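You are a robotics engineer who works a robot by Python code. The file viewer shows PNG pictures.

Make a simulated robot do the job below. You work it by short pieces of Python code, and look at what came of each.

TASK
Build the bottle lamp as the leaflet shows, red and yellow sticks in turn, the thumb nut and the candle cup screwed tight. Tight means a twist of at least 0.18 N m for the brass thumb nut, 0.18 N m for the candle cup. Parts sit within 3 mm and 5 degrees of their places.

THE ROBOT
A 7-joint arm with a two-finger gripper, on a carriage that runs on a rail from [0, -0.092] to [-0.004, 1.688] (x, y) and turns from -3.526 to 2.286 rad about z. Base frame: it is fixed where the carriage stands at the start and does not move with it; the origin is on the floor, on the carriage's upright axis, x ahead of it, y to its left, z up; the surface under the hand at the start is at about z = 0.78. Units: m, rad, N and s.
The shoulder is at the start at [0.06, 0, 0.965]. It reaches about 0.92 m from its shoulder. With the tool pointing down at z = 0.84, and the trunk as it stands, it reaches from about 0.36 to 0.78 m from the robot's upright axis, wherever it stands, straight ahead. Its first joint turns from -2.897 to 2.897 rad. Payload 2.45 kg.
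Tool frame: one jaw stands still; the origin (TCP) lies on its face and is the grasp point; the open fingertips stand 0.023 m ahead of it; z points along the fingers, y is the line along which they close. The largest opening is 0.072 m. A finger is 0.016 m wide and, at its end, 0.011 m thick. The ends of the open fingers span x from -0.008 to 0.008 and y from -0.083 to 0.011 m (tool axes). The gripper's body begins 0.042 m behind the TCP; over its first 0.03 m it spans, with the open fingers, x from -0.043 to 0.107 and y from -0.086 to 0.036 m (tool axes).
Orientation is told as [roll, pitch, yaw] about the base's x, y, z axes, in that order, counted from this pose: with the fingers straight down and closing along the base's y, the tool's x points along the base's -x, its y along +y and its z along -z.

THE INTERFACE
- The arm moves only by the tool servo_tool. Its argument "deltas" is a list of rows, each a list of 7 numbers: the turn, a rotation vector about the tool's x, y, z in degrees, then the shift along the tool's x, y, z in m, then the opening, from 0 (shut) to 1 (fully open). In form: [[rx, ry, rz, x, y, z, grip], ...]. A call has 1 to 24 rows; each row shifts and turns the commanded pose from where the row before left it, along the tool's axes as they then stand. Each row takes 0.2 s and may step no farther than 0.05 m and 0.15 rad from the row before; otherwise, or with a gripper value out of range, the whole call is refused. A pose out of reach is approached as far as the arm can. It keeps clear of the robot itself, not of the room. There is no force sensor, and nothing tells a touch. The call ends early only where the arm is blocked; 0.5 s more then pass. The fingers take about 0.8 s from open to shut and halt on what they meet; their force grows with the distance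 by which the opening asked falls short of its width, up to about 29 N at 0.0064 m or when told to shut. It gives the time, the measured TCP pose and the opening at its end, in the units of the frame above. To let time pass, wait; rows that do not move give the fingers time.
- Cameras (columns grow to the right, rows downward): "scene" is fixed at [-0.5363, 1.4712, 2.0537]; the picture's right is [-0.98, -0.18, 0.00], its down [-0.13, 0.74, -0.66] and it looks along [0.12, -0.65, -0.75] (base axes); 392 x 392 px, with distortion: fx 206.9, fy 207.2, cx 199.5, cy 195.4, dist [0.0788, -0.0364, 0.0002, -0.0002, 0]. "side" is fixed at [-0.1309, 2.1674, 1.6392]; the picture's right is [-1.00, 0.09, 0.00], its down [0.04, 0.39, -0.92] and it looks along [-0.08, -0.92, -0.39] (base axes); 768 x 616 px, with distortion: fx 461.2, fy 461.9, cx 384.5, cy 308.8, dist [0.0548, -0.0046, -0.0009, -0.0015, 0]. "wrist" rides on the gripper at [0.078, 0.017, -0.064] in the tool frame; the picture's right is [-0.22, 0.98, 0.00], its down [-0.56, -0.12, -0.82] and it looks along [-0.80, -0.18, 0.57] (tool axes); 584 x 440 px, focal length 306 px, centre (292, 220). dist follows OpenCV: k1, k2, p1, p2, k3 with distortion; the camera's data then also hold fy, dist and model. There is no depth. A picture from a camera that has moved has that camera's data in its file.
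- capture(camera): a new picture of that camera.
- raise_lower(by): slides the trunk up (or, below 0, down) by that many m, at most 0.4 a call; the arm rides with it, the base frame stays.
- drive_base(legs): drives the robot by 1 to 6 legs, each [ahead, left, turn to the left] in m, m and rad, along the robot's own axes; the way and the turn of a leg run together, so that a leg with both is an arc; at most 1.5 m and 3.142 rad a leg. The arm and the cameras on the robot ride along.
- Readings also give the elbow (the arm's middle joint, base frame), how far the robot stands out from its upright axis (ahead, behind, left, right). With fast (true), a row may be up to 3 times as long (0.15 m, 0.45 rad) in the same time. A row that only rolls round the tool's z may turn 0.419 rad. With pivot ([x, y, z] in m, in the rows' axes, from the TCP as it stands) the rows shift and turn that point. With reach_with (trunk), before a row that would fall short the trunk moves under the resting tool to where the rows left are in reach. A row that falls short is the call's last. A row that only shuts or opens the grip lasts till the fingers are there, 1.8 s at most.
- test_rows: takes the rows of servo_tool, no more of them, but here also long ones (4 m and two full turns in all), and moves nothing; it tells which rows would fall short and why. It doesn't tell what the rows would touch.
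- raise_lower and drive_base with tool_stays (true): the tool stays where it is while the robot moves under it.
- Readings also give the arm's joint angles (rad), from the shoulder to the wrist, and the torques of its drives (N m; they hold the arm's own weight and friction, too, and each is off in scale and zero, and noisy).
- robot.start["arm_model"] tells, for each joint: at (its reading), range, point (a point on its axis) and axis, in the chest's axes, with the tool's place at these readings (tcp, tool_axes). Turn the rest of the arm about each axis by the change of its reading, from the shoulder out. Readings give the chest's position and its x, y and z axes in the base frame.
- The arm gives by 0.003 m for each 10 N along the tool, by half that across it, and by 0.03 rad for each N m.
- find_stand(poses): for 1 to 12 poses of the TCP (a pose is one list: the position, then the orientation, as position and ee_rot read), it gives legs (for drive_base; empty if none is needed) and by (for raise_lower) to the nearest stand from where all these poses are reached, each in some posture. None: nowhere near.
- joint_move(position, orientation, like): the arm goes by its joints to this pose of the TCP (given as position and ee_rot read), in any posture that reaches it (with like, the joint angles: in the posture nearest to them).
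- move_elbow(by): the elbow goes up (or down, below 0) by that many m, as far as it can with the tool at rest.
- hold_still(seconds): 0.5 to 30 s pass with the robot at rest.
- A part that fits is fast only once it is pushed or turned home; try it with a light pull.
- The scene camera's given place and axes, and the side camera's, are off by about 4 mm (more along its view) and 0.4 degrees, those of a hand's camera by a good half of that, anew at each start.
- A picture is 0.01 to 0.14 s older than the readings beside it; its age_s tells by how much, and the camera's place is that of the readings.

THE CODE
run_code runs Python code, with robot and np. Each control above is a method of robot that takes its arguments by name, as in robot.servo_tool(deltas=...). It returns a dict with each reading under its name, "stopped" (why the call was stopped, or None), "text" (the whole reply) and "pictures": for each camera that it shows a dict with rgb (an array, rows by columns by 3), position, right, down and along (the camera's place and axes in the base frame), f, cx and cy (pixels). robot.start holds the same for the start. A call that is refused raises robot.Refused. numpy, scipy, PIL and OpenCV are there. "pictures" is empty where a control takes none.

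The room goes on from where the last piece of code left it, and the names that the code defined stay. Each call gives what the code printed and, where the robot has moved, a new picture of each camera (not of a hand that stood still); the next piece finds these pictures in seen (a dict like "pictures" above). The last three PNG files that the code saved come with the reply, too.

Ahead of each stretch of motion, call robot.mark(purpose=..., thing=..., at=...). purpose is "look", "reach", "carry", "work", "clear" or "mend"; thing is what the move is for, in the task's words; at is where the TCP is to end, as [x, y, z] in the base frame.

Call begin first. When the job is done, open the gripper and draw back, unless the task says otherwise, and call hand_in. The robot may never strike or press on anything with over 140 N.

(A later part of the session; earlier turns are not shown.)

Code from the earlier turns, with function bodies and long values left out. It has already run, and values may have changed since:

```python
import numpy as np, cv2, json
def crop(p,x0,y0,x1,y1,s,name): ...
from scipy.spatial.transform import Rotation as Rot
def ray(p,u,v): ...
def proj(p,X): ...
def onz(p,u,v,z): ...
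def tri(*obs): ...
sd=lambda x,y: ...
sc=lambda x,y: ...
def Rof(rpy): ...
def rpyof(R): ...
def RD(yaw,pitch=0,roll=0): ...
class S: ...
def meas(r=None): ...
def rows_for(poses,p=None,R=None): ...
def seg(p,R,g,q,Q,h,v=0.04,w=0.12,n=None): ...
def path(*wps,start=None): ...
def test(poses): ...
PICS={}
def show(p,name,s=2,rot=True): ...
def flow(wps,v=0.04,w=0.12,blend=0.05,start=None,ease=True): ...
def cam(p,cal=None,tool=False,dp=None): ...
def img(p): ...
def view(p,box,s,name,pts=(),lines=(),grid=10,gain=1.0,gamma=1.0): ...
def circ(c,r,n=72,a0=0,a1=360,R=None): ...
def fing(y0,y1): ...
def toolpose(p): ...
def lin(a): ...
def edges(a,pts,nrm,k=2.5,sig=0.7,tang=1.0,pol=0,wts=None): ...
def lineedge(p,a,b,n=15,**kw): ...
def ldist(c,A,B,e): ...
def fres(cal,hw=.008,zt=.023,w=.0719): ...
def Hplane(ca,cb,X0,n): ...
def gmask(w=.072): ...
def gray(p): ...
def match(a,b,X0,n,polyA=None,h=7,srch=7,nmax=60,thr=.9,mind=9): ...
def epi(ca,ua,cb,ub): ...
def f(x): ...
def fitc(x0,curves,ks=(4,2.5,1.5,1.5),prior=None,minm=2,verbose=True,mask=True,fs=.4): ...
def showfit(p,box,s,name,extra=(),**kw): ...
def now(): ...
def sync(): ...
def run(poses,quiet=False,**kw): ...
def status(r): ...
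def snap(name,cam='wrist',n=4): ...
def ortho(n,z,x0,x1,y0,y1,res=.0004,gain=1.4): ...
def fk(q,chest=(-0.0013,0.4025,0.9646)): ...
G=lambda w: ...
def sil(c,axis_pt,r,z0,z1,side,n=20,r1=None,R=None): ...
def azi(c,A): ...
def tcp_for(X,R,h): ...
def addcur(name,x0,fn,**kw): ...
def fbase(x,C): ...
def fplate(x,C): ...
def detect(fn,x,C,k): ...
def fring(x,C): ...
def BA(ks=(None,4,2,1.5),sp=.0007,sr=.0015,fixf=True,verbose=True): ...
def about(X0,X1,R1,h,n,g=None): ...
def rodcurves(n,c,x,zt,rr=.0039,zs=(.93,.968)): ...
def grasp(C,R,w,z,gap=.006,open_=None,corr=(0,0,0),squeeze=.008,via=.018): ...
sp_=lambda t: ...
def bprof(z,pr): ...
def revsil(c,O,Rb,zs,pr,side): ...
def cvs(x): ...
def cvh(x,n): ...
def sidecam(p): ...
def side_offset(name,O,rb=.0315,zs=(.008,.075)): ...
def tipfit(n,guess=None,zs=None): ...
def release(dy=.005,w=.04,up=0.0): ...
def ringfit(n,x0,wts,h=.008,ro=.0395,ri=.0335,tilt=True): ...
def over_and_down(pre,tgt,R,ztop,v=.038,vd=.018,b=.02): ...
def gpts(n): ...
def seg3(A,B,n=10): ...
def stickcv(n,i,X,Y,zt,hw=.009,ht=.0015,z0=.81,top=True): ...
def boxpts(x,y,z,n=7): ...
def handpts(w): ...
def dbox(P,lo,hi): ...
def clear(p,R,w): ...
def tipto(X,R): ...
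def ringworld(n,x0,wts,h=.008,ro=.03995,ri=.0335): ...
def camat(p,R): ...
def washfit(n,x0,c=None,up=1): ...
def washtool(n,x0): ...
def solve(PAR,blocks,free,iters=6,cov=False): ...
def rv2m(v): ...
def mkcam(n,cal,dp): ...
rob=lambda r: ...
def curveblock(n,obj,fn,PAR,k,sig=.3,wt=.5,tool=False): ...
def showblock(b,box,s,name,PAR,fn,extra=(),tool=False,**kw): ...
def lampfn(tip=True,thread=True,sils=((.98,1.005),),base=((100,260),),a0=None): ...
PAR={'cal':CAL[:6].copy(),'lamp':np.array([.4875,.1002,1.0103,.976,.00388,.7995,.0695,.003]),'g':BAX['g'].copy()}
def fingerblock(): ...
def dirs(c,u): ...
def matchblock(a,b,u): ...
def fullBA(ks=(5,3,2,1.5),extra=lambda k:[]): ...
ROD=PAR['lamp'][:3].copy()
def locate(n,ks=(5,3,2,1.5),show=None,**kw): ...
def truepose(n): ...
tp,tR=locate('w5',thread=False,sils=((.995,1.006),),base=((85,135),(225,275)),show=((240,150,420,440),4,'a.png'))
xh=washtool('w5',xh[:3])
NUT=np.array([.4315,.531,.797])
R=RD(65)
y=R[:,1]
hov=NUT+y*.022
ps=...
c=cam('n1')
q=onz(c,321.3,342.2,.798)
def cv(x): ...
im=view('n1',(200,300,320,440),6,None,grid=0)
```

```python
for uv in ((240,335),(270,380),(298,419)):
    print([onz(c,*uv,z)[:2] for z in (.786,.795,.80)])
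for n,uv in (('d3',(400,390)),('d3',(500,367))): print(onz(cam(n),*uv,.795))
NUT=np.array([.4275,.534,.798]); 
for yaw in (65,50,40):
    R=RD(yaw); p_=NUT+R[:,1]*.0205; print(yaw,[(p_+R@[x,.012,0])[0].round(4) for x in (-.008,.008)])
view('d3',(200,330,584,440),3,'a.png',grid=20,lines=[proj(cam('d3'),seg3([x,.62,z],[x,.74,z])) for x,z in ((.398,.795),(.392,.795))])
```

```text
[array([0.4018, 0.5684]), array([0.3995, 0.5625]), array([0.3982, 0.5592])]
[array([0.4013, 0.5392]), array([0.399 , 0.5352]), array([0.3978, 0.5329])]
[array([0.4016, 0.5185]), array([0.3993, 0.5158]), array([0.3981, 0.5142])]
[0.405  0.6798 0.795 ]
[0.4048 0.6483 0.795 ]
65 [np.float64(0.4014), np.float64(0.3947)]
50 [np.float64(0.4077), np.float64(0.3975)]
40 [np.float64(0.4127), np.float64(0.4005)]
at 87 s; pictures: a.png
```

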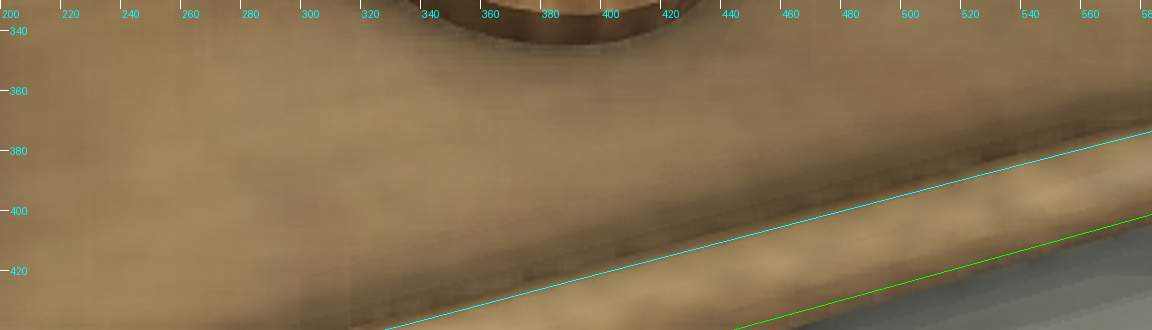

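```python
R=RD(28)
ps=grasp(NUT,R,.030,.8112,gap=.0055,open_=.044,via=.022,corr=(-.0012,-.0003,0))
print(len(ps)); r=run(ps)
p=snap('n2'); ct=cam('n2',tool=True)
def nuttool(n,x0,c=None):
    c=c or ct
    def cv(x):
        Rr=Rot.from_rotvec([x[3],x[4],0]).as_matrix(); a=azi(c,x); o=dict(minm=2); T=x[:3]; d=Rr[:,2]
        return [(n,c,circ(T,.0051,20,R=Rr),o),(n,c,circ(T+d*.0007,.01493,24,a+80,a+280,R=Rr),o),(n,c,circ(T+d*.0112,.01493,24,a-70,a+70,R=Rr),o)]
    return fitc([*x0,0,0],cv,ks=(5,3,2,1.5),prior=lambda x:np.r_[x[3:5]/.01,(x[2]-x0[2])/.001])
tp,tR=toolpose(p); xh=nuttool('n2',[0,-.015,tp[2]-.798]); showfit('n2',(270,220,400,340),8,'a.png',gain=1.3)
```

```text
12
t 89.6 stop None p [0.4215 0.5479 0.8104] rpy [-0.14  0.24 28.33] w 0.0285 | err [ 2.5  0.4 -0.8] [-0.24  0.14  0.33] | vs accumulated [ 2.5  0.4 -0.8] [-0.24  0.14  0.33]
   q [-0.485, 0.567, -0.127, 2.253, 0.105, 0.389, -0.405] tau [0.32, -17.99, -0.14, -3.45, -0.13, -0.01, -0.05] chest z 0.9651
fit [ -0.2  -14.04  14.82  -0.06   1.53] sd [0.19 0.09 0.22 2.9  3.12] n [19, 10, 18] med 0.2
at 90 s; pictures: scene, wrist, side, a.png
```

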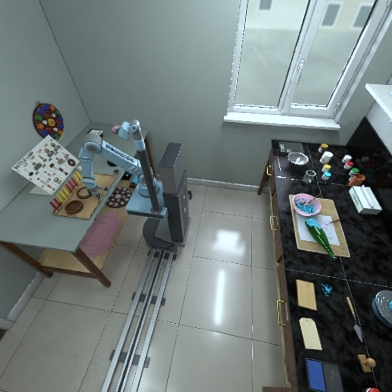

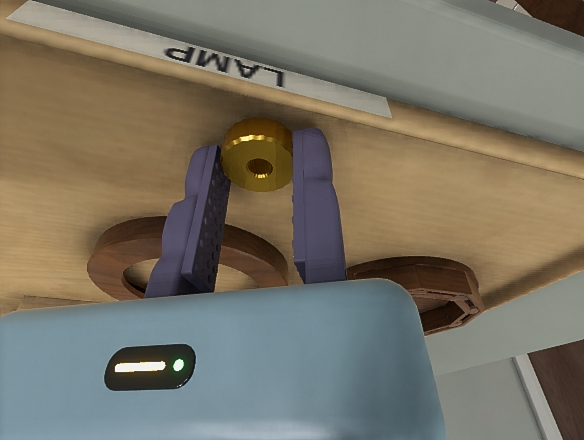

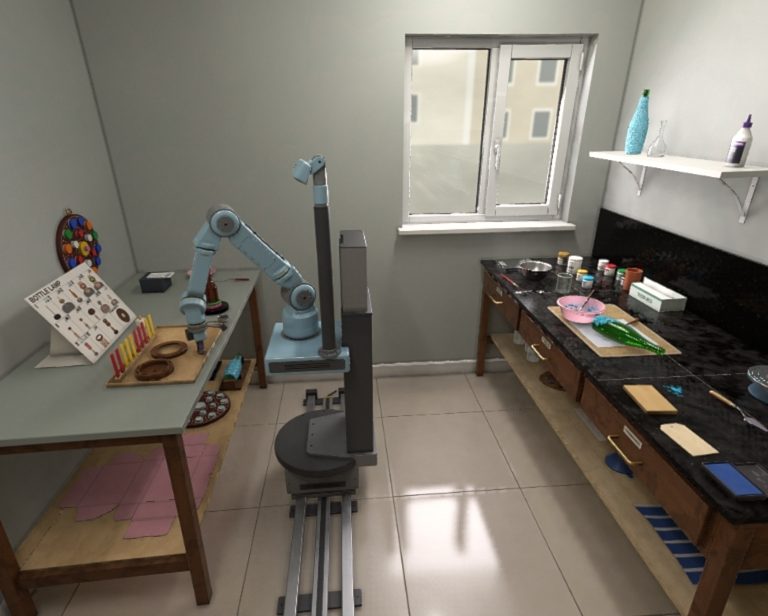

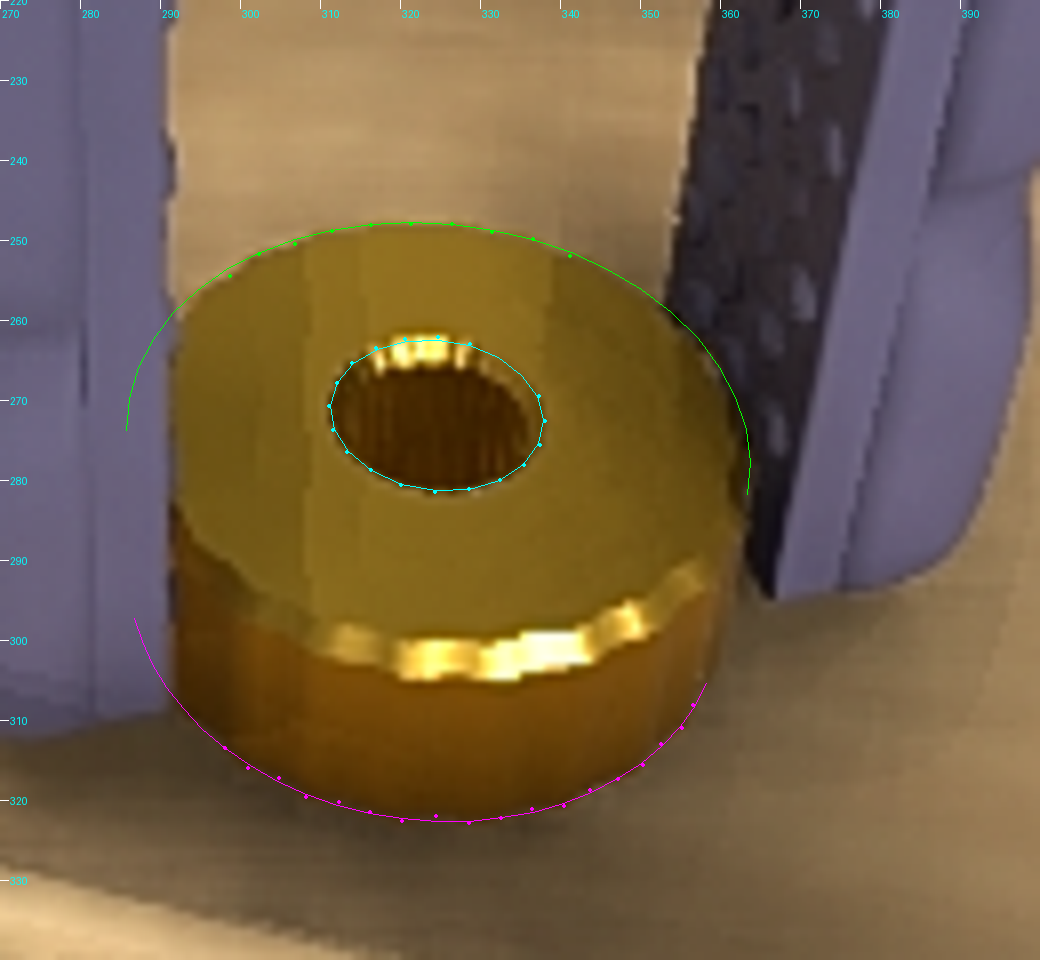

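```python
hn=np.array([.0005,-.0138,.014]); held=hn+[0,0,.012]
R=RD(95); tgt=tcp_for(ROD+[0,0,.004],R,held); print(tgt)
robot.mark(purpose='carry',thing='brass thumb nut',at=tgt.tolist())
ps=over_and_down([dict(p=S.p+[0,0,.07],b=.04),dict(p=[.45,.27,1.05],R=RD(72),b=.1)],tgt,R,tgt[2]+.03,v=.046,vd=.008,b=.015)
test(ps); r=run(ps)
p=snap('n3'); view('n3',(240,220,420,440),5,'a.png',pts=[proj(cam('n3'),[[*ROD[:2],z] for z in (.9835,1.0,1.011)])])
```

```text
[0.4732 0.1002 1.041 ]
every row is in reach
t 93.3 stop None p [0.4729 0.1033 1.0407] rpy [ 0.27 -0.07 94.94] w 0.028 | err [-0.3  3.1 -0.3] [ 0.05  0.28 -0.06] | vs accumulated [-0.3  3.1 -0.3] [ 0.05  0.28 -0.06]
   q [0.449, 0.433, -0.255, 1.567, -0.278, 1.374, -2.77] tau [1.02, -20.06, -0.38, -7.61, 0.04, -0.13, 0.04] chest z 0.9643
at 93 s; pictures: scene, wrist, side, a.png
```

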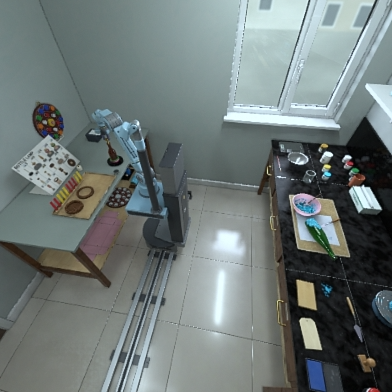

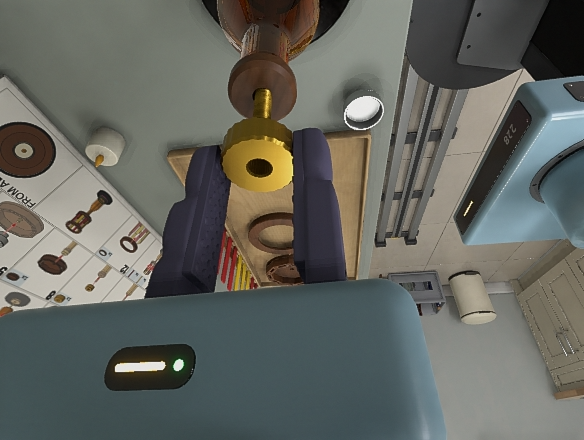

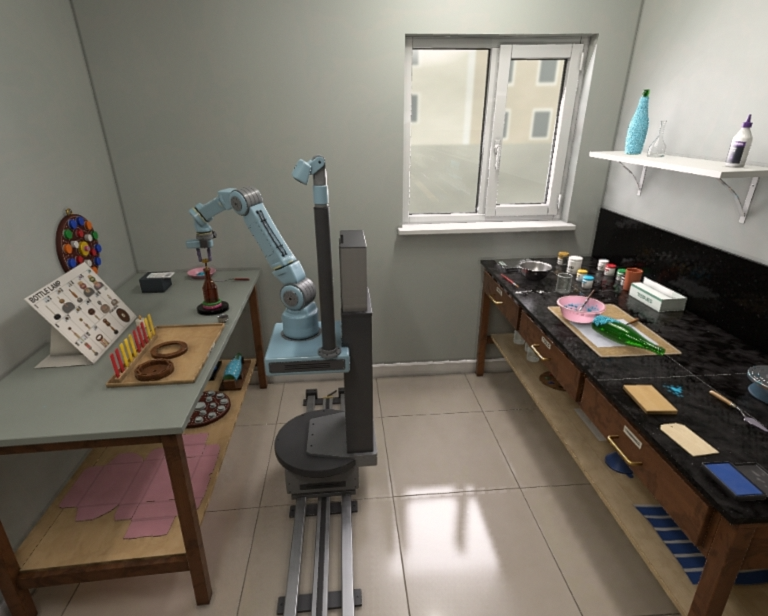

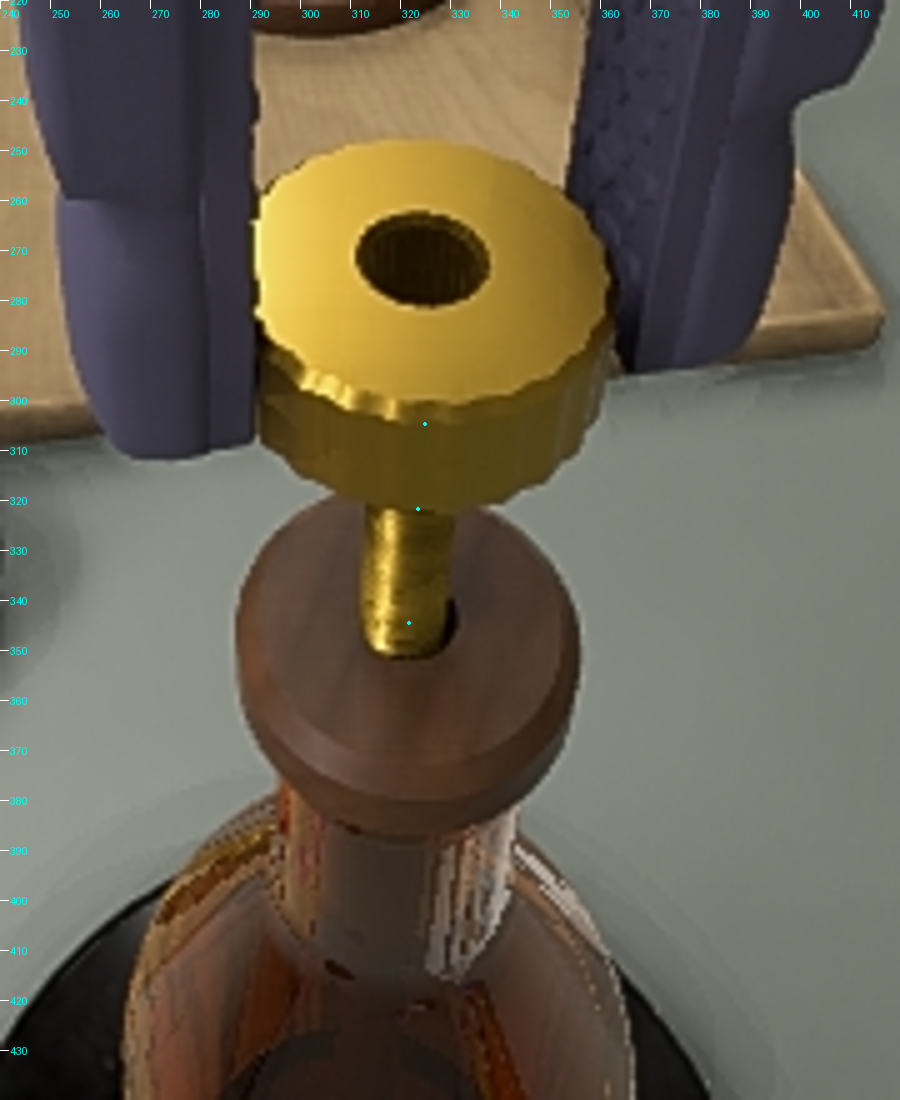

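```python
PAR['wash']=np.array([.4868,.1008,.9833])
def washfn(a0,arcs=(-100,100)):
    def fn(x,c):
        o=dict(minm=2,mask=False)
        return [(circ(x-[0,0,.002],.01595,24,a0+arcs[0],a0+arcs[1]),o),(circ(x-[0,0,.0078],.01595,16,a0-70,a0+70),o),(circ(x,.01395,24,a0-100,a0+100),o)]
    return fn
def locate2(n,objs,ks=(5,3,2,1.5),show=None,free=(),**kw):
    PAR[n]=np.zeros(6); a0=azi(cam(n,dp=np.zeros(6)),ROD); fns=[('lamp',lampfn(**kw,a0=a0))]+[(k,f(a0)) for k,f in objs]
    pri=[([k],(lambda x0,s:lambda x:(x-x0)/s)(PAR[k].copy(),np.array(s))) for k,s in free]
    for k in ks:
        B=[curveblock(n,o,fn,PAR,k) for o,fn in fns]; c,sd=solve(PAR,B+pri+[([n],lambda d:d/np.array([.0006,.0006,.00035,.0005,.0005,.0005]))],[n]+[k for k,s in free],iters=4)
    PICS[n]['dp']=PAR[n].copy()
    print('dp',(PAR[n]*1000).round(2),'sd',(sd[n][:3]*1000).round(2),'cost',round(c,1),[[int(o[2].sum()) for o in b[1].obs] for b in B],[(k,PAR[k]) for k,s in free])
    if show:
        c=cam(n); view(n,*show,lines=[proj(c,X) for o,fn in fns for X,_ in fn(PAR[o],c)],pts=[e[ok] for b in B for e,nn,ok in b[1].obs])
    return truepose(n)
tp,tR=locate2('n3',[('wash',washfn)],free=[('wash',[.0003,.0003,.0003])],tip=False,thread=False,sils=((.987,.997),),base=((110,145),(210,245)),show=((230,300,400,440),6,'a.png'))
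ct=cam('n3',tool=True); xh=nuttool('n3',hn); 
for h in (hn,xh[:3]): print('offset mm',(tp+tR@(h+[0,0,.012])-ROD)*1000)
```

```text
dp [ 0.23 -1.16 -0.05 -0.17 -0.05 -0.01] sd [0.12 0.25 0.3 ] cost 18.7 [[8, 2, 5, 6], [22, 16, 23]] [('wash', array([0.4874, 0.1007, 0.9832]))]
fit [ -0.34 -14.07  14.97  -0.22   1.53] sd [0.17 0.07 0.19 2.89 3.1 ] n [21, 9, 18] med 0.1
offset mm [-0.2081  1.9626  3.5745]
offset mm [-0.0119  2.8211  2.6054]
at 93 s; pictures: a.png
```

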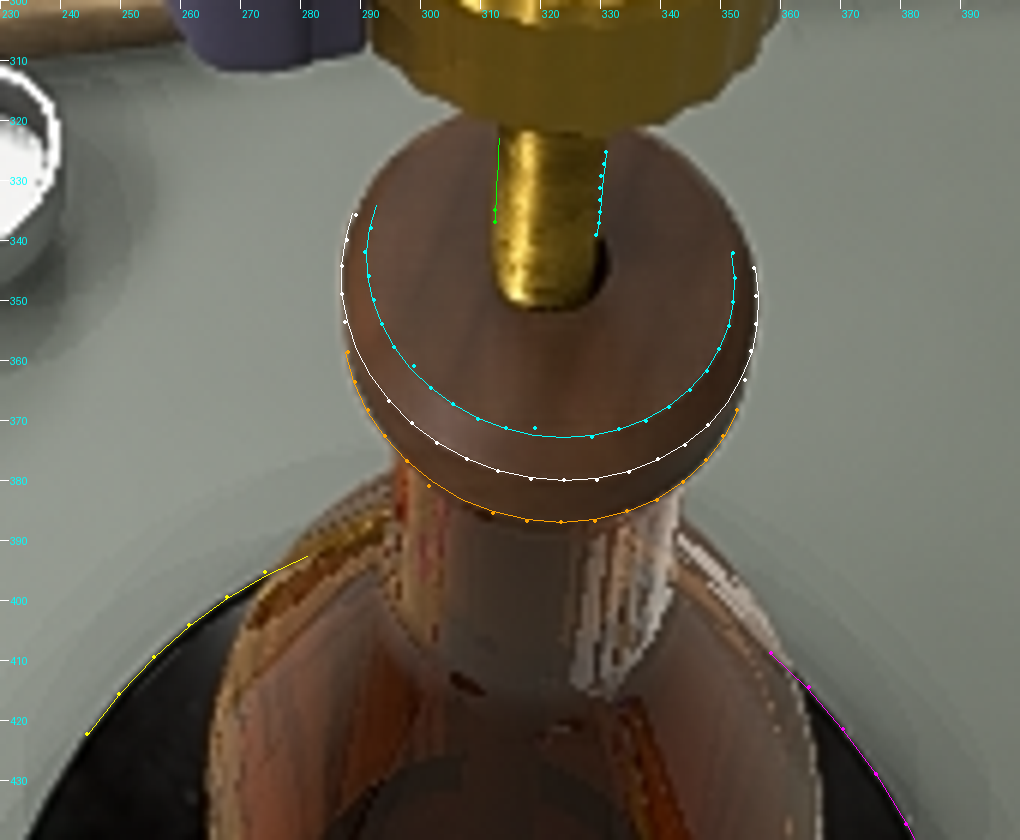

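```python
hn=np.array([.0001,-.0139,.0145])
q=S.p+[.0001,-.0021,0]
r=run(path(dict(p=q,n=1),dict(p=q+[0,0,-.008],n=4)))
p=snap('n4')
tp,tR=locate2('n4',[('wash',washfn)],tip=False,thread=False,sils=(),base=((110,145),(210,245)),show=((230,230,400,440),5,'a.png'))
xh=nuttool('n4',hn); print('offset mm',(tp+tR@(hn+[0,0,.012])-ROD)*1000)
```

```text
t 94.4 stop None p [0.4746 0.0987 1.0357] rpy [ 0.2  -0.01 94.86] w 0.028 | err [1.3 0.6 2.6] [-0.    0.2  -0.14] | vs accumulated [1.3 0.6 2.6] [-0.    0.2  -0.14]
   q [0.456, 0.44, -0.253, 1.571, -0.269, 1.358, -2.772] tau [0.83, -16.93, 0.16, -6.7, -0.03, -0.29, 0.03] chest z 0.9644
dp [-1.3   0.67  0.18  0.1  -0.05  0.01] sd [0.07 0.16 0.29] cost 13.7 [[5, 7], [22, 16, 24]] []
fit [ -0.38 -14.1   15.     0.3    1.67] sd [0.18 0.08 0.2  2.91 3.21] n [21, 9, 16] med 0.11
offset mm [ 0.0578 -0.502  -1.7381]
at 94 s; pictures: scene, wrist, side, a.png
```

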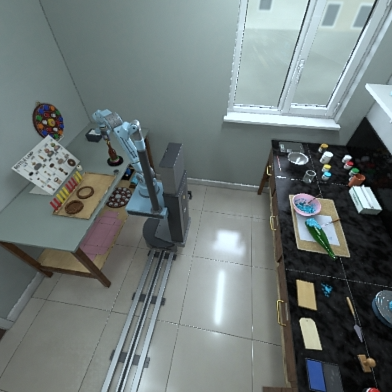

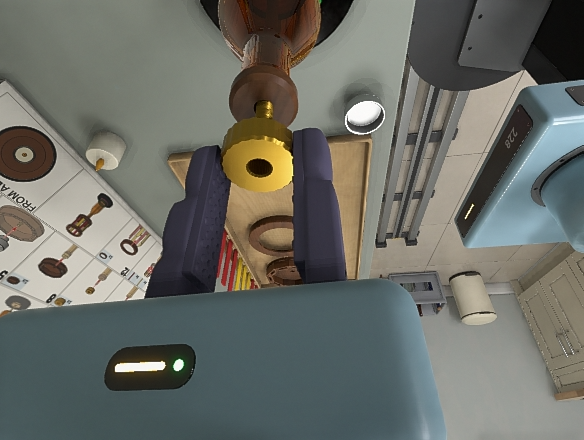

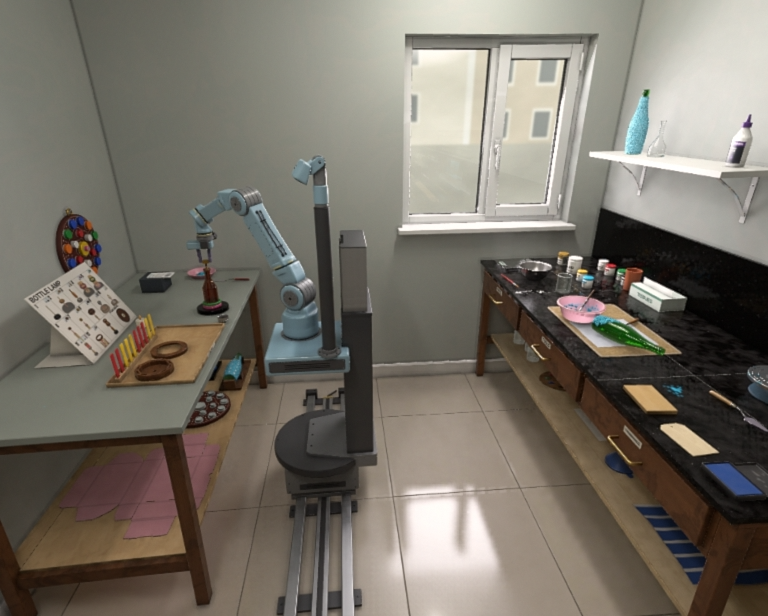

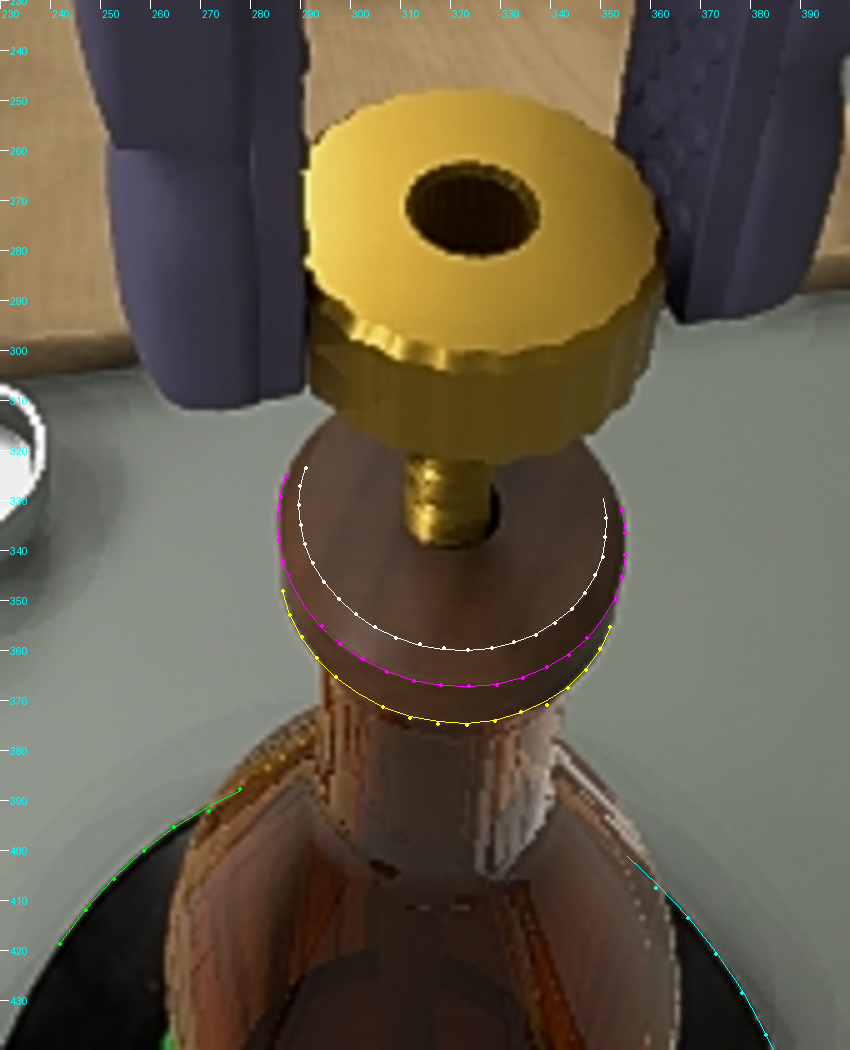

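```python
def rawrun(rows,pivot=None,quiet=False):
    kw={} if pivot is None else dict(pivot=[float(v) for v in pivot]); pv=np.zeros(3) if pivot is None else np.array(pivot,float)
    for i in range(0,len(rows),24):
        ch=[[float(v) for v in w] for w in rows[i:i+24]]
        r=robot.servo_tool(deltas=ch,**kw); S.last=r
        for w in ch:
            P_=S.p+S.R@pv+S.R@np.array(w[3:6]); S.R=S.R@Rot.from_rotvec(np.radians(w[:3])).as_matrix(); S.p=P_-S.R@pv; S.g=w[6]
        S.cp,S.cR=S.p.copy(),S.R.copy()
        if r['stopped']: print('STOPPED',r['text']); break
    if not quiet: status(r)
    return r
def turnrows(deg,feed=0,step=20,g=None):
    n=int(np.ceil(abs(deg)/step+(1 if abs(deg)>2*step else 0))); st=np.ones(n)
    if abs(deg)>2*step: st[0]=st[-1]=.5
    st/=st.sum(); return [[0,0,deg*s_,0,0,feed*s_,S.g if g is None else g] for s_ in st]
PV=np.array([hn[0],hn[1],.02])
robot.mark(purpose='work',thing='brass thumb nut',at=(S.p).tolist())
try:
    r=rawrun(turnrows(180,.001,18),PV)
except robot.Refused as e: print('refused',e)
```

```text
refused row 1 steps farther than a row can; nothing moved
at 94 s; pictures: scene, wrist, side
```

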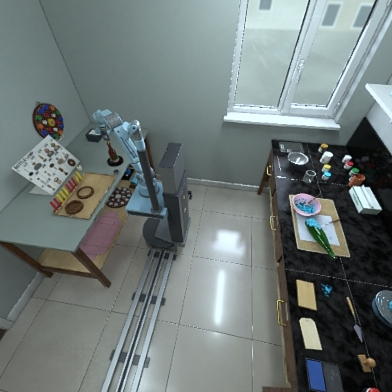

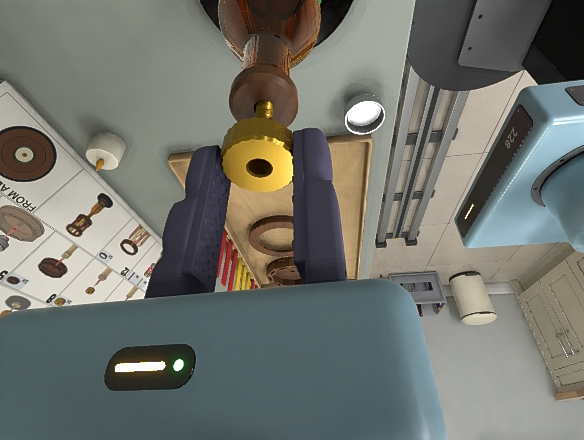

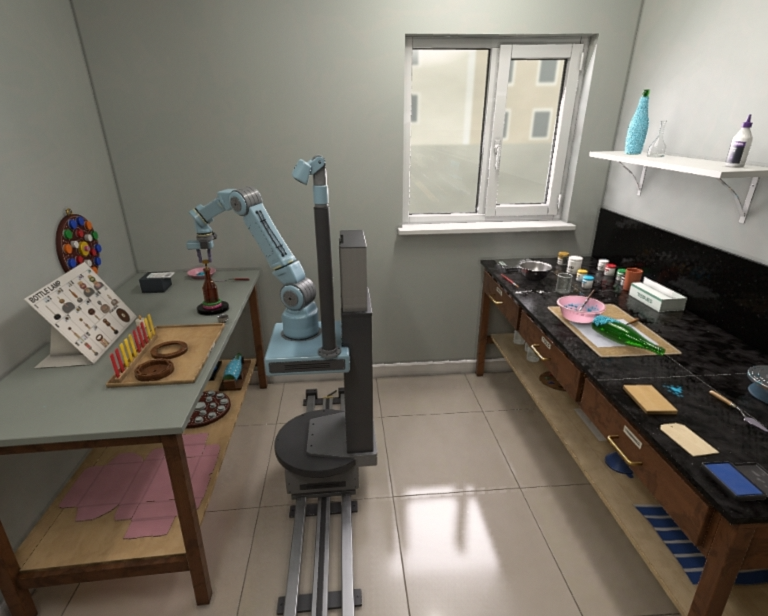

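```python
r=rawrun(turnrows(180,.001,8.4),PV)
p=snap('n5')
tp,tR=locate2('n5',[('wash',washfn)],tip=False,thread=False,sils=(),base=((110,145),(210,245)),show=((230,230,400,440),5,'a.png'),free=[('wash',[.0003,.0003,.0002])])
xh=nuttool('n5',hn); print('offset mm',(tp+tR@(hn+[0,0,.012])-ROD)*1000)
```

```text
t 99.8 stop None p [0.4994 0.1012 1.0332] rpy [ -0.03   0.   -84.83] w 0.028 | err [-1.7  0.8  1.2] [-0.    0.03  0.17] | vs accumulated [-1.7  0.8  1.2] [-0.    0.03  0.17]
   q [-0.026, 0.696, -1.066, 1.491, 0.15, 1.576, -0.079] tau [1.55, -19.57, -5.35, -7.16, -0.38, -0.49, -0.1] chest z 0.9652
dp [ 0.95  0.15  0.04 -0.01 -0.07 -0.  ] sd [0.21 0.26 0.3 ] cost 11.1 [[4, 6], [21, 16, 18]] [('wash', array([0.4873, 0.1006, 0.9832]))]
fit [ -0.4  -14.1   15.03  -0.01   3.45] sd [0.2  0.1  0.24 2.92 5.38] n [16, 9, 18] med 0.19
offset mm [-0.5701 -0.7468 -4.2711]
at 100 s; pictures: scene, wrist, side, a.png
```

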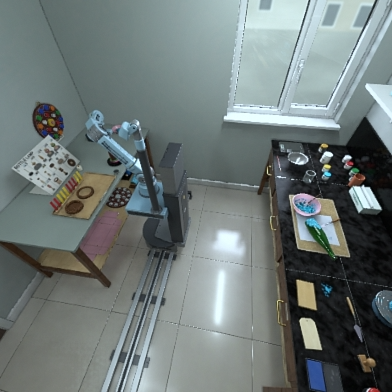

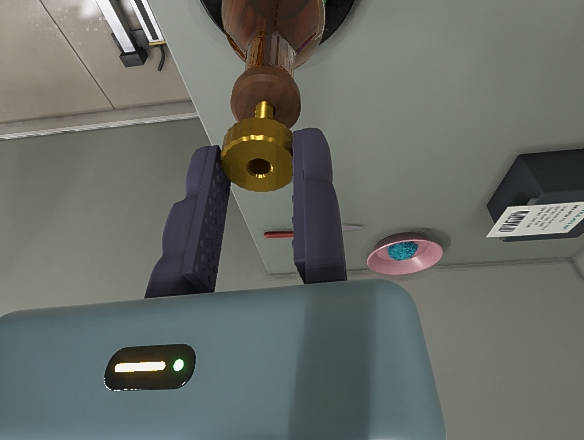

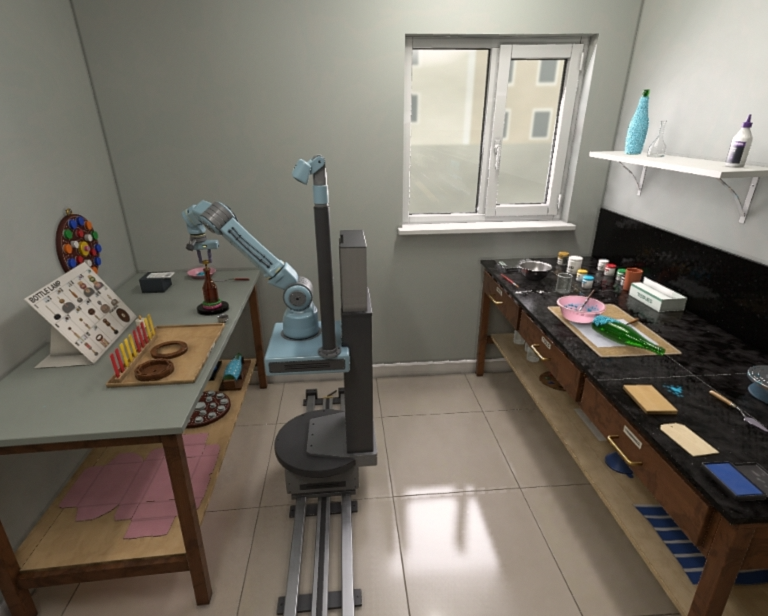

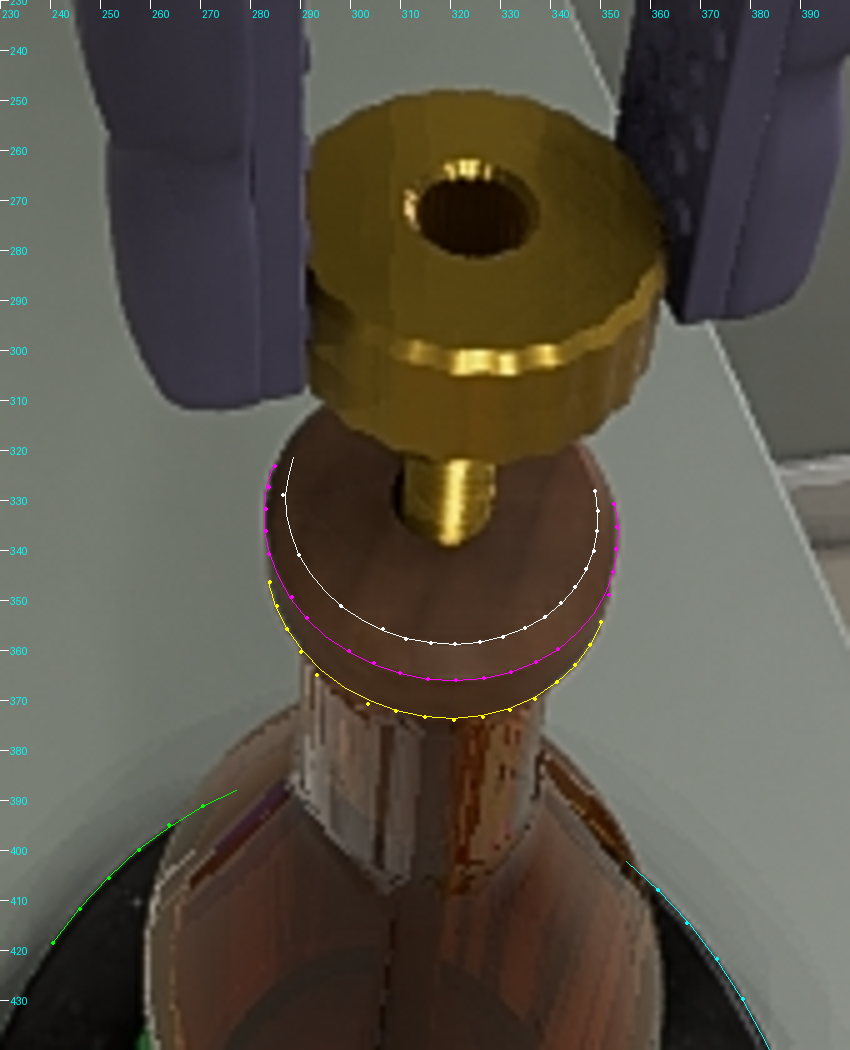

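```python
hn=np.array([0.0,-.0141,.0147]); PV=np.array([hn[0],hn[1],.02])
rows=turnrows(175,.0025,8.4); print(robot.test_rows(deltas=[[float(v) for v in w] for w in rows])['text'])
r=rawrun(rows,PV); print('elbow',r['elbow'])
p=snap('n6')
def nutcheck(n,show=True):
    tp,tR=locate2(n,[('wash',washfn)],tip=False,thread=False,sils=(),base=((105,140),(215,250)),show=((230,180,400,440),4,'a.png') if show else None,free=[('wash',[.0003,.0003,.0001])])
    return tp,tR
tp,tR=nutcheck('n6'); xh=nuttool('n6',hn); print('offset mm',(tp+tR@(hn+[0,0,.012])-ROD)*1000)
```

```text
every row is in reach
t 104.6 stop None p [0.4738 0.098  1.0313] rpy [-0.05  0.08 99.8 ] w 0.028 | err [0.7 1.3 1.8] [-0.07 -0.06 -0.2 ] | vs accumulated [0.7 1.3 1.8] [-0.07 -0.06 -0.2 ]
   q [-0.094, 1.253, -1.899, 1.578, 0.325, 2.402, 2.039] tau [2.17, -22.35, -7.97, -1.89, 0.05, -0.03, 0.08] chest z 0.9647
elbow [0.4393, 0.4004, 1.1045]
dp [-0.58  0.36  0.3   0.11 -0.06  0.  ] sd [0.2  0.26 0.3 ] cost 12.1 [[5, 7], [22, 15, 21]] [('wash', array([0.4875, 0.1007, 0.9832]))]
fit [ -0.22 -14.02  14.86   0.11   1.92] sd [0.18 0.08 0.2  2.91 3.4 ] n [20, 9, 17] med 0.17
offset mm [ 0.1735 -0.2107 -6.1116]
at 105 s; pictures: scene, wrist, side, a.png
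```

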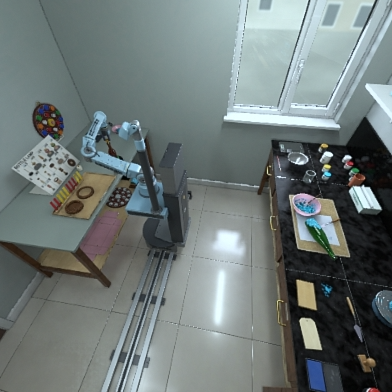

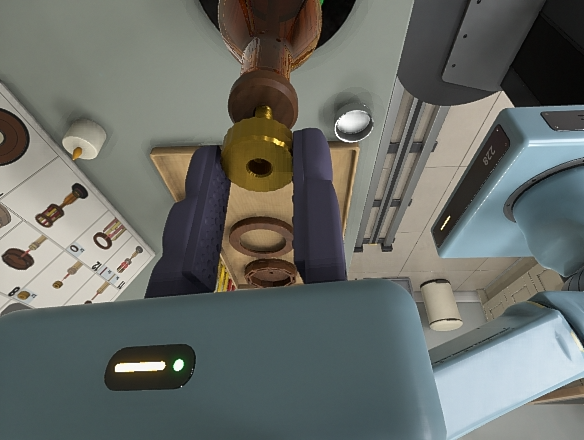

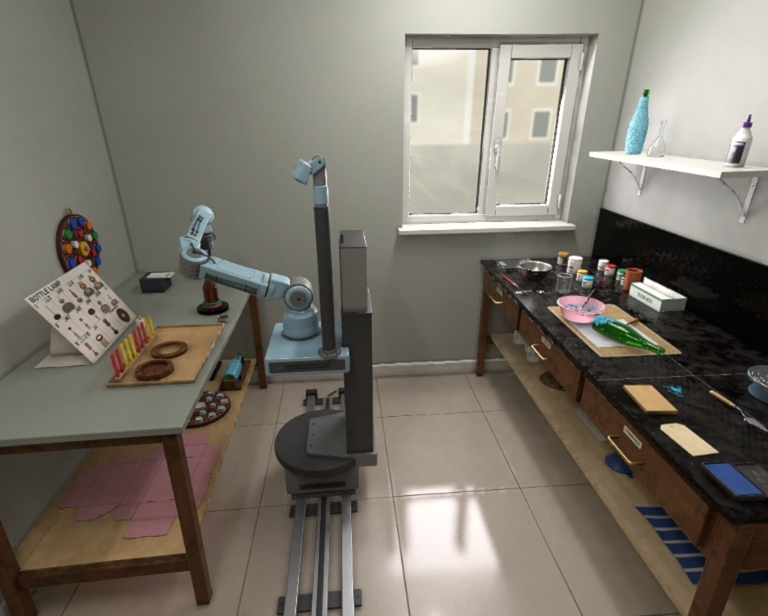

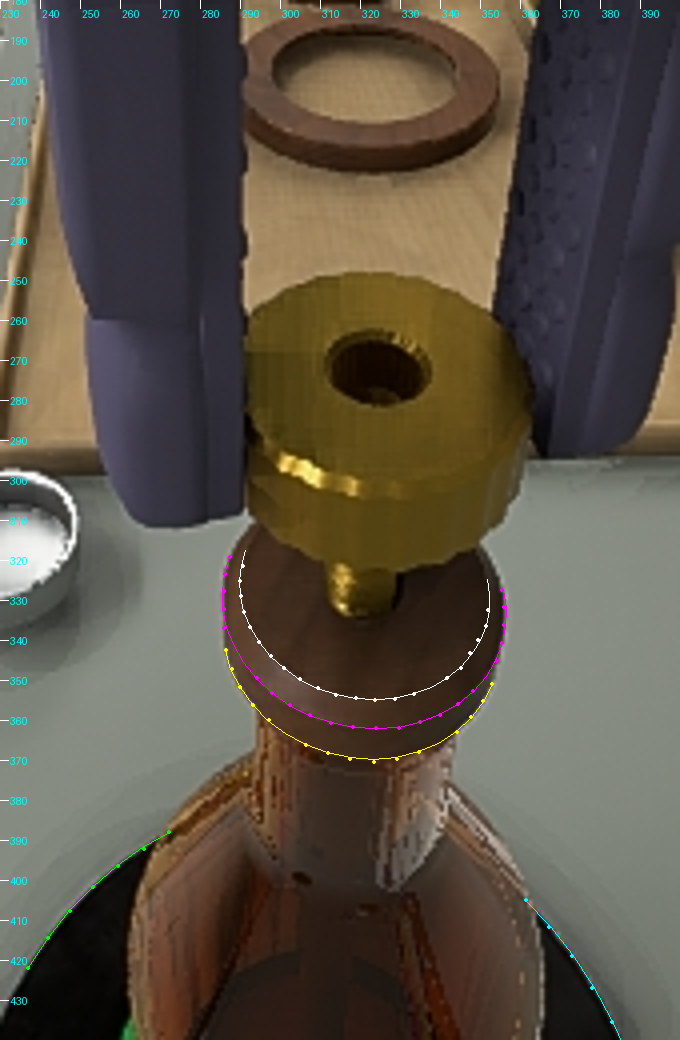

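```python
def rewind(deg,w,cy,cx=0.,gap=.004,dz=0.,step=23.5):
    """open, swing back round the part's axis, close again"""
    go=G(w+2*gap+.001); gc=G(w-.009)
    rows=[[0,0,0,0,0,0,G(w+.003)],[0,0,0,0,gap,dz,go]]+turnrows(-deg,0,step,go)+[[0,0,0,0,-gap,0,G(w+.003)],[0,0,0,0,0,0,G(w+.003)],[0,0,0,0,0,0,gc]]
    return rows,np.array([cx,cy-gap,.02])
rows,pv=rewind(355,.0283,hn[1],hn[0],dz=-.0005); print(len(rows))
try:
    r=rawrun(rows,pv); print('elbow',r['elbow'])
    p=snap('n7'); tp,tR=nutcheck('n7'); xh=nuttool('n7',hn); print('offset mm',(tp+tR@(xh[:3]+[0,0,.012])-ROD)*1000)
except robot.Refused as e: print('refused',e)
```

```text
22
refused row 3 steps farther than a row can; nothing moved
at 105 s; pictures: scene, wrist, side
```

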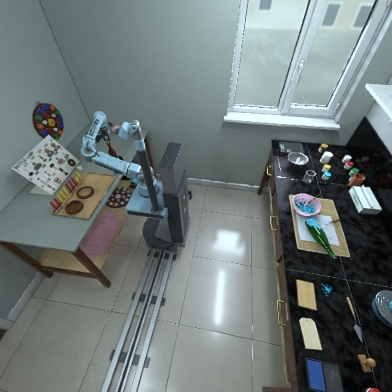

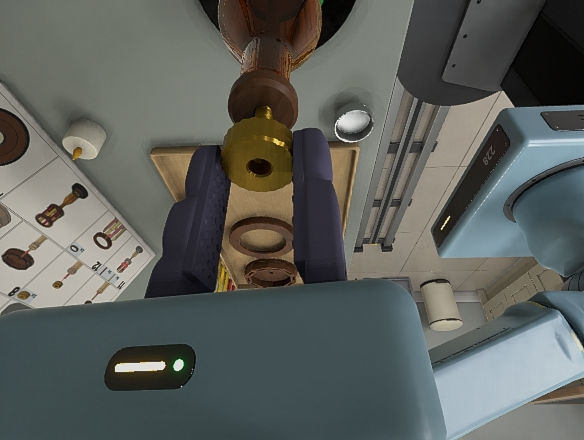

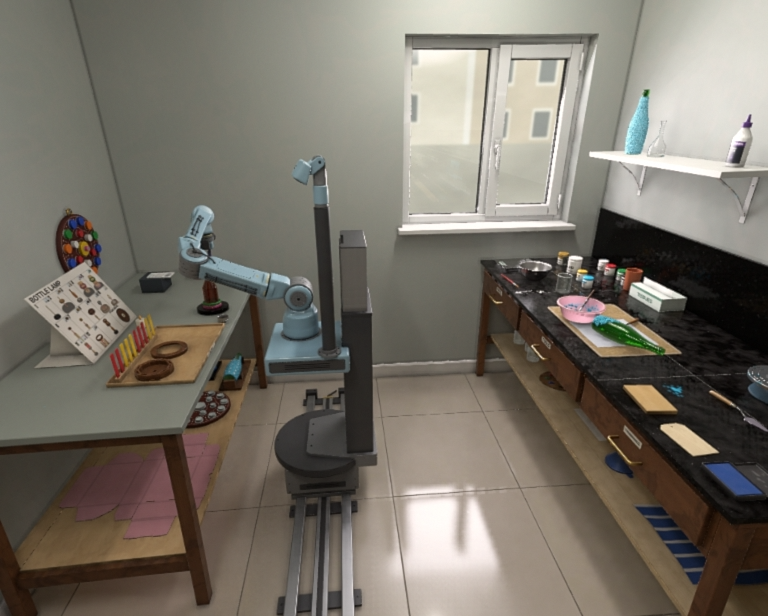

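```python
def rawrun(rows,pivot=None,quiet=False,**kw):
    if pivot is not None: kw['pivot']=[float(v) for v in pivot]
    pv=np.zeros(3) if pivot is None else np.array(pivot,float)
    k=int(np.ceil(len(rows)/24)); m=int(np.ceil(len(rows)/k))
    for i in range(0,len(rows),m):
        ch=[[float(v) for v in w] for w in rows[i:i+m]]
        r=robot.servo_tool(deltas=ch,**kw); S.last=r
        for w in ch:
            P_=S.p+S.R@pv+S.R@np.array(w[3:6]); S.R=S.R@Rot.from_rotvec(np.radians(w[:3])).as_matrix(); S.p=P_-S.R@pv; S.g=w[6]
        S.cp,S.cR=S.p.copy(),S.R.copy()
        if r['stopped']: print('STOPPED',r['text']); break
    if not quiet: status(r)
    return r
GAP=.006; WN=.0283
def openrows(w,dz=0.): return [[0,0,0,0,0,dz,G(w+.005)],[0,0,0,0,GAP,0,G(w+2*GAP+.001)]]
def closerows(w,dx=0.,dy=0.): return [[0,0,0,dx,dy-GAP+.0003,0,G(w+.004)],[0,0,0,0,0,0,G(w+.0035)],[0,0,0,0,-.0003,0,G(w-.009)],[0,0,0,0,0,0,G(w-.009)]]
robot.mark(purpose='work',thing='brass thumb nut',at=(S.p).tolist())
r=rawrun(openrows(WN,-.0005),quiet=True)
r=rawrun(turnrows(-355,0,15.5),[hn[0],hn[1]-GAP,.02],fast=True); print('elbow',r['elbow'])
p=snap('n7'); tp,tR=nutcheck('n7'); xh=nuttool('n7',hn+[0,-GAP,0]); print('offset mm',(tp+tR@(xh[:3]+[0,0,.012])-ROD)*1000, 'rod in tool',tR.T@(ROD-tp))
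```

```text
t 111.0 stop None p [0.4683 0.0978 1.0324] rpy [ 0.29  0.28 94.94] w 0.0412 | err [1.3 0.5 2.4] [-0.3   0.27 -0.06] | vs accumulated [1.3 0.5 2.4] [-0.3   0.27 -0.06]
   q [0.454, 0.433, -0.265, 1.592, -0.262, 1.335, -2.775] tau [0.28, -20.0, -0.69, -7.39, 0.0, -0.1, 0.02] chest z 0.9652
elbow [0.2372, 0.3053, 1.3167]
dp [ 0.01 -0.1   0.05 -0.   -0.09 -0.  ] sd [0.21 0.26 0.3 ] cost 10.2 [[5, 7], [21, 15, 16]] [('wash', array([0.4877, 0.1008, 0.9832]))]
fit [  0.69 -18.6   13.77  -0.    -1.85] sd [0.29 0.15 0.35 2.94 4.06] n [10, 10, 10] med 0.33
offset mm [-0.2214 -2.4002 -4.4165] rod in tool [-0.0017 -0.019   0.0213]
at 111 s; pictures: scene, wrist, side, a.png
```

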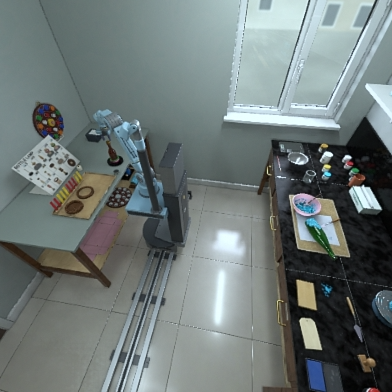

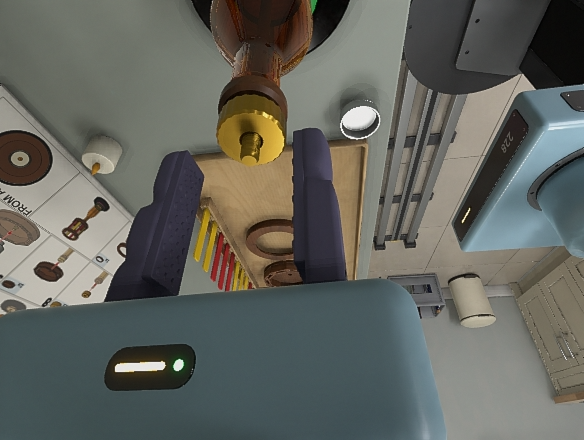

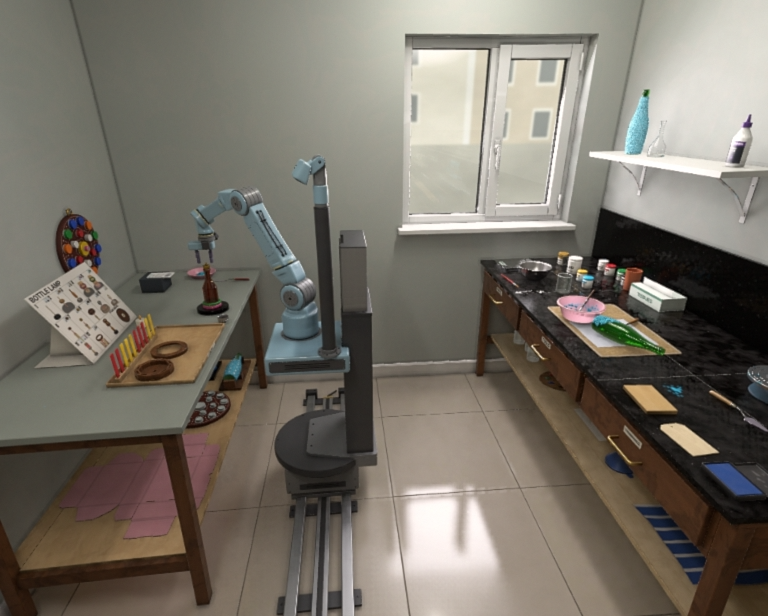

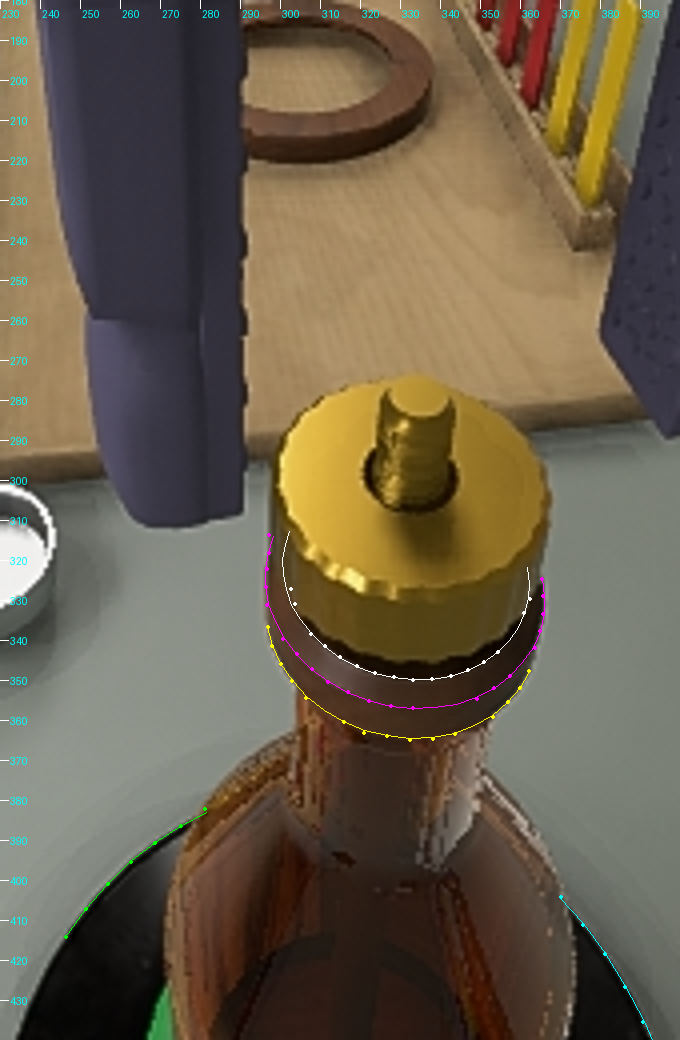

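```python
def nutworld(n,z0):
    c=cam(n); a=azi(c,ROD); o=dict(minm=2,mask=False)
    return fitc([*ROD[:2],z0],lambda x:[(n,c,circ(x,.0051,14,a-110,a+110),o),(n,c,circ(x-[0,0,.0007],.01493,12,a+80,a+150),o),(n,c,circ(x-[0,0,.0007],.01493,12,a+210,a+280),o),(n,c,circ(x-[0,0,.0112],.01493,24,a-60,a+60),o)],ks=(5,3,2,1.5),prior=lambda x:(x[:2]-ROD[:2])/.0001)
c=cam('n7'); print([ (z,onz(c,332.5,298,z)) for z in (.996,1.0)])
xn=nutworld('n7',.9995); showfit('n7',(280,260,390,380),8,'a.png')
print(tipfit('n7',zs=(1.003,1.008)))
```

```text
[(0.996, array([0.488 , 0.1037, 0.996 ])), (1.0, array([0.487 , 0.1004, 1.    ]))]
fit [487.18 100.94 998.89] sd [0.04 0.04 0.08] n [15, 13, 5, 24] med 0.21
fit [487.13 100.75] sd [0.04 0.07] n [12, 8, 8] med 0.11
[0.4871 0.1008]
at 111 s; pictures: a.png
```

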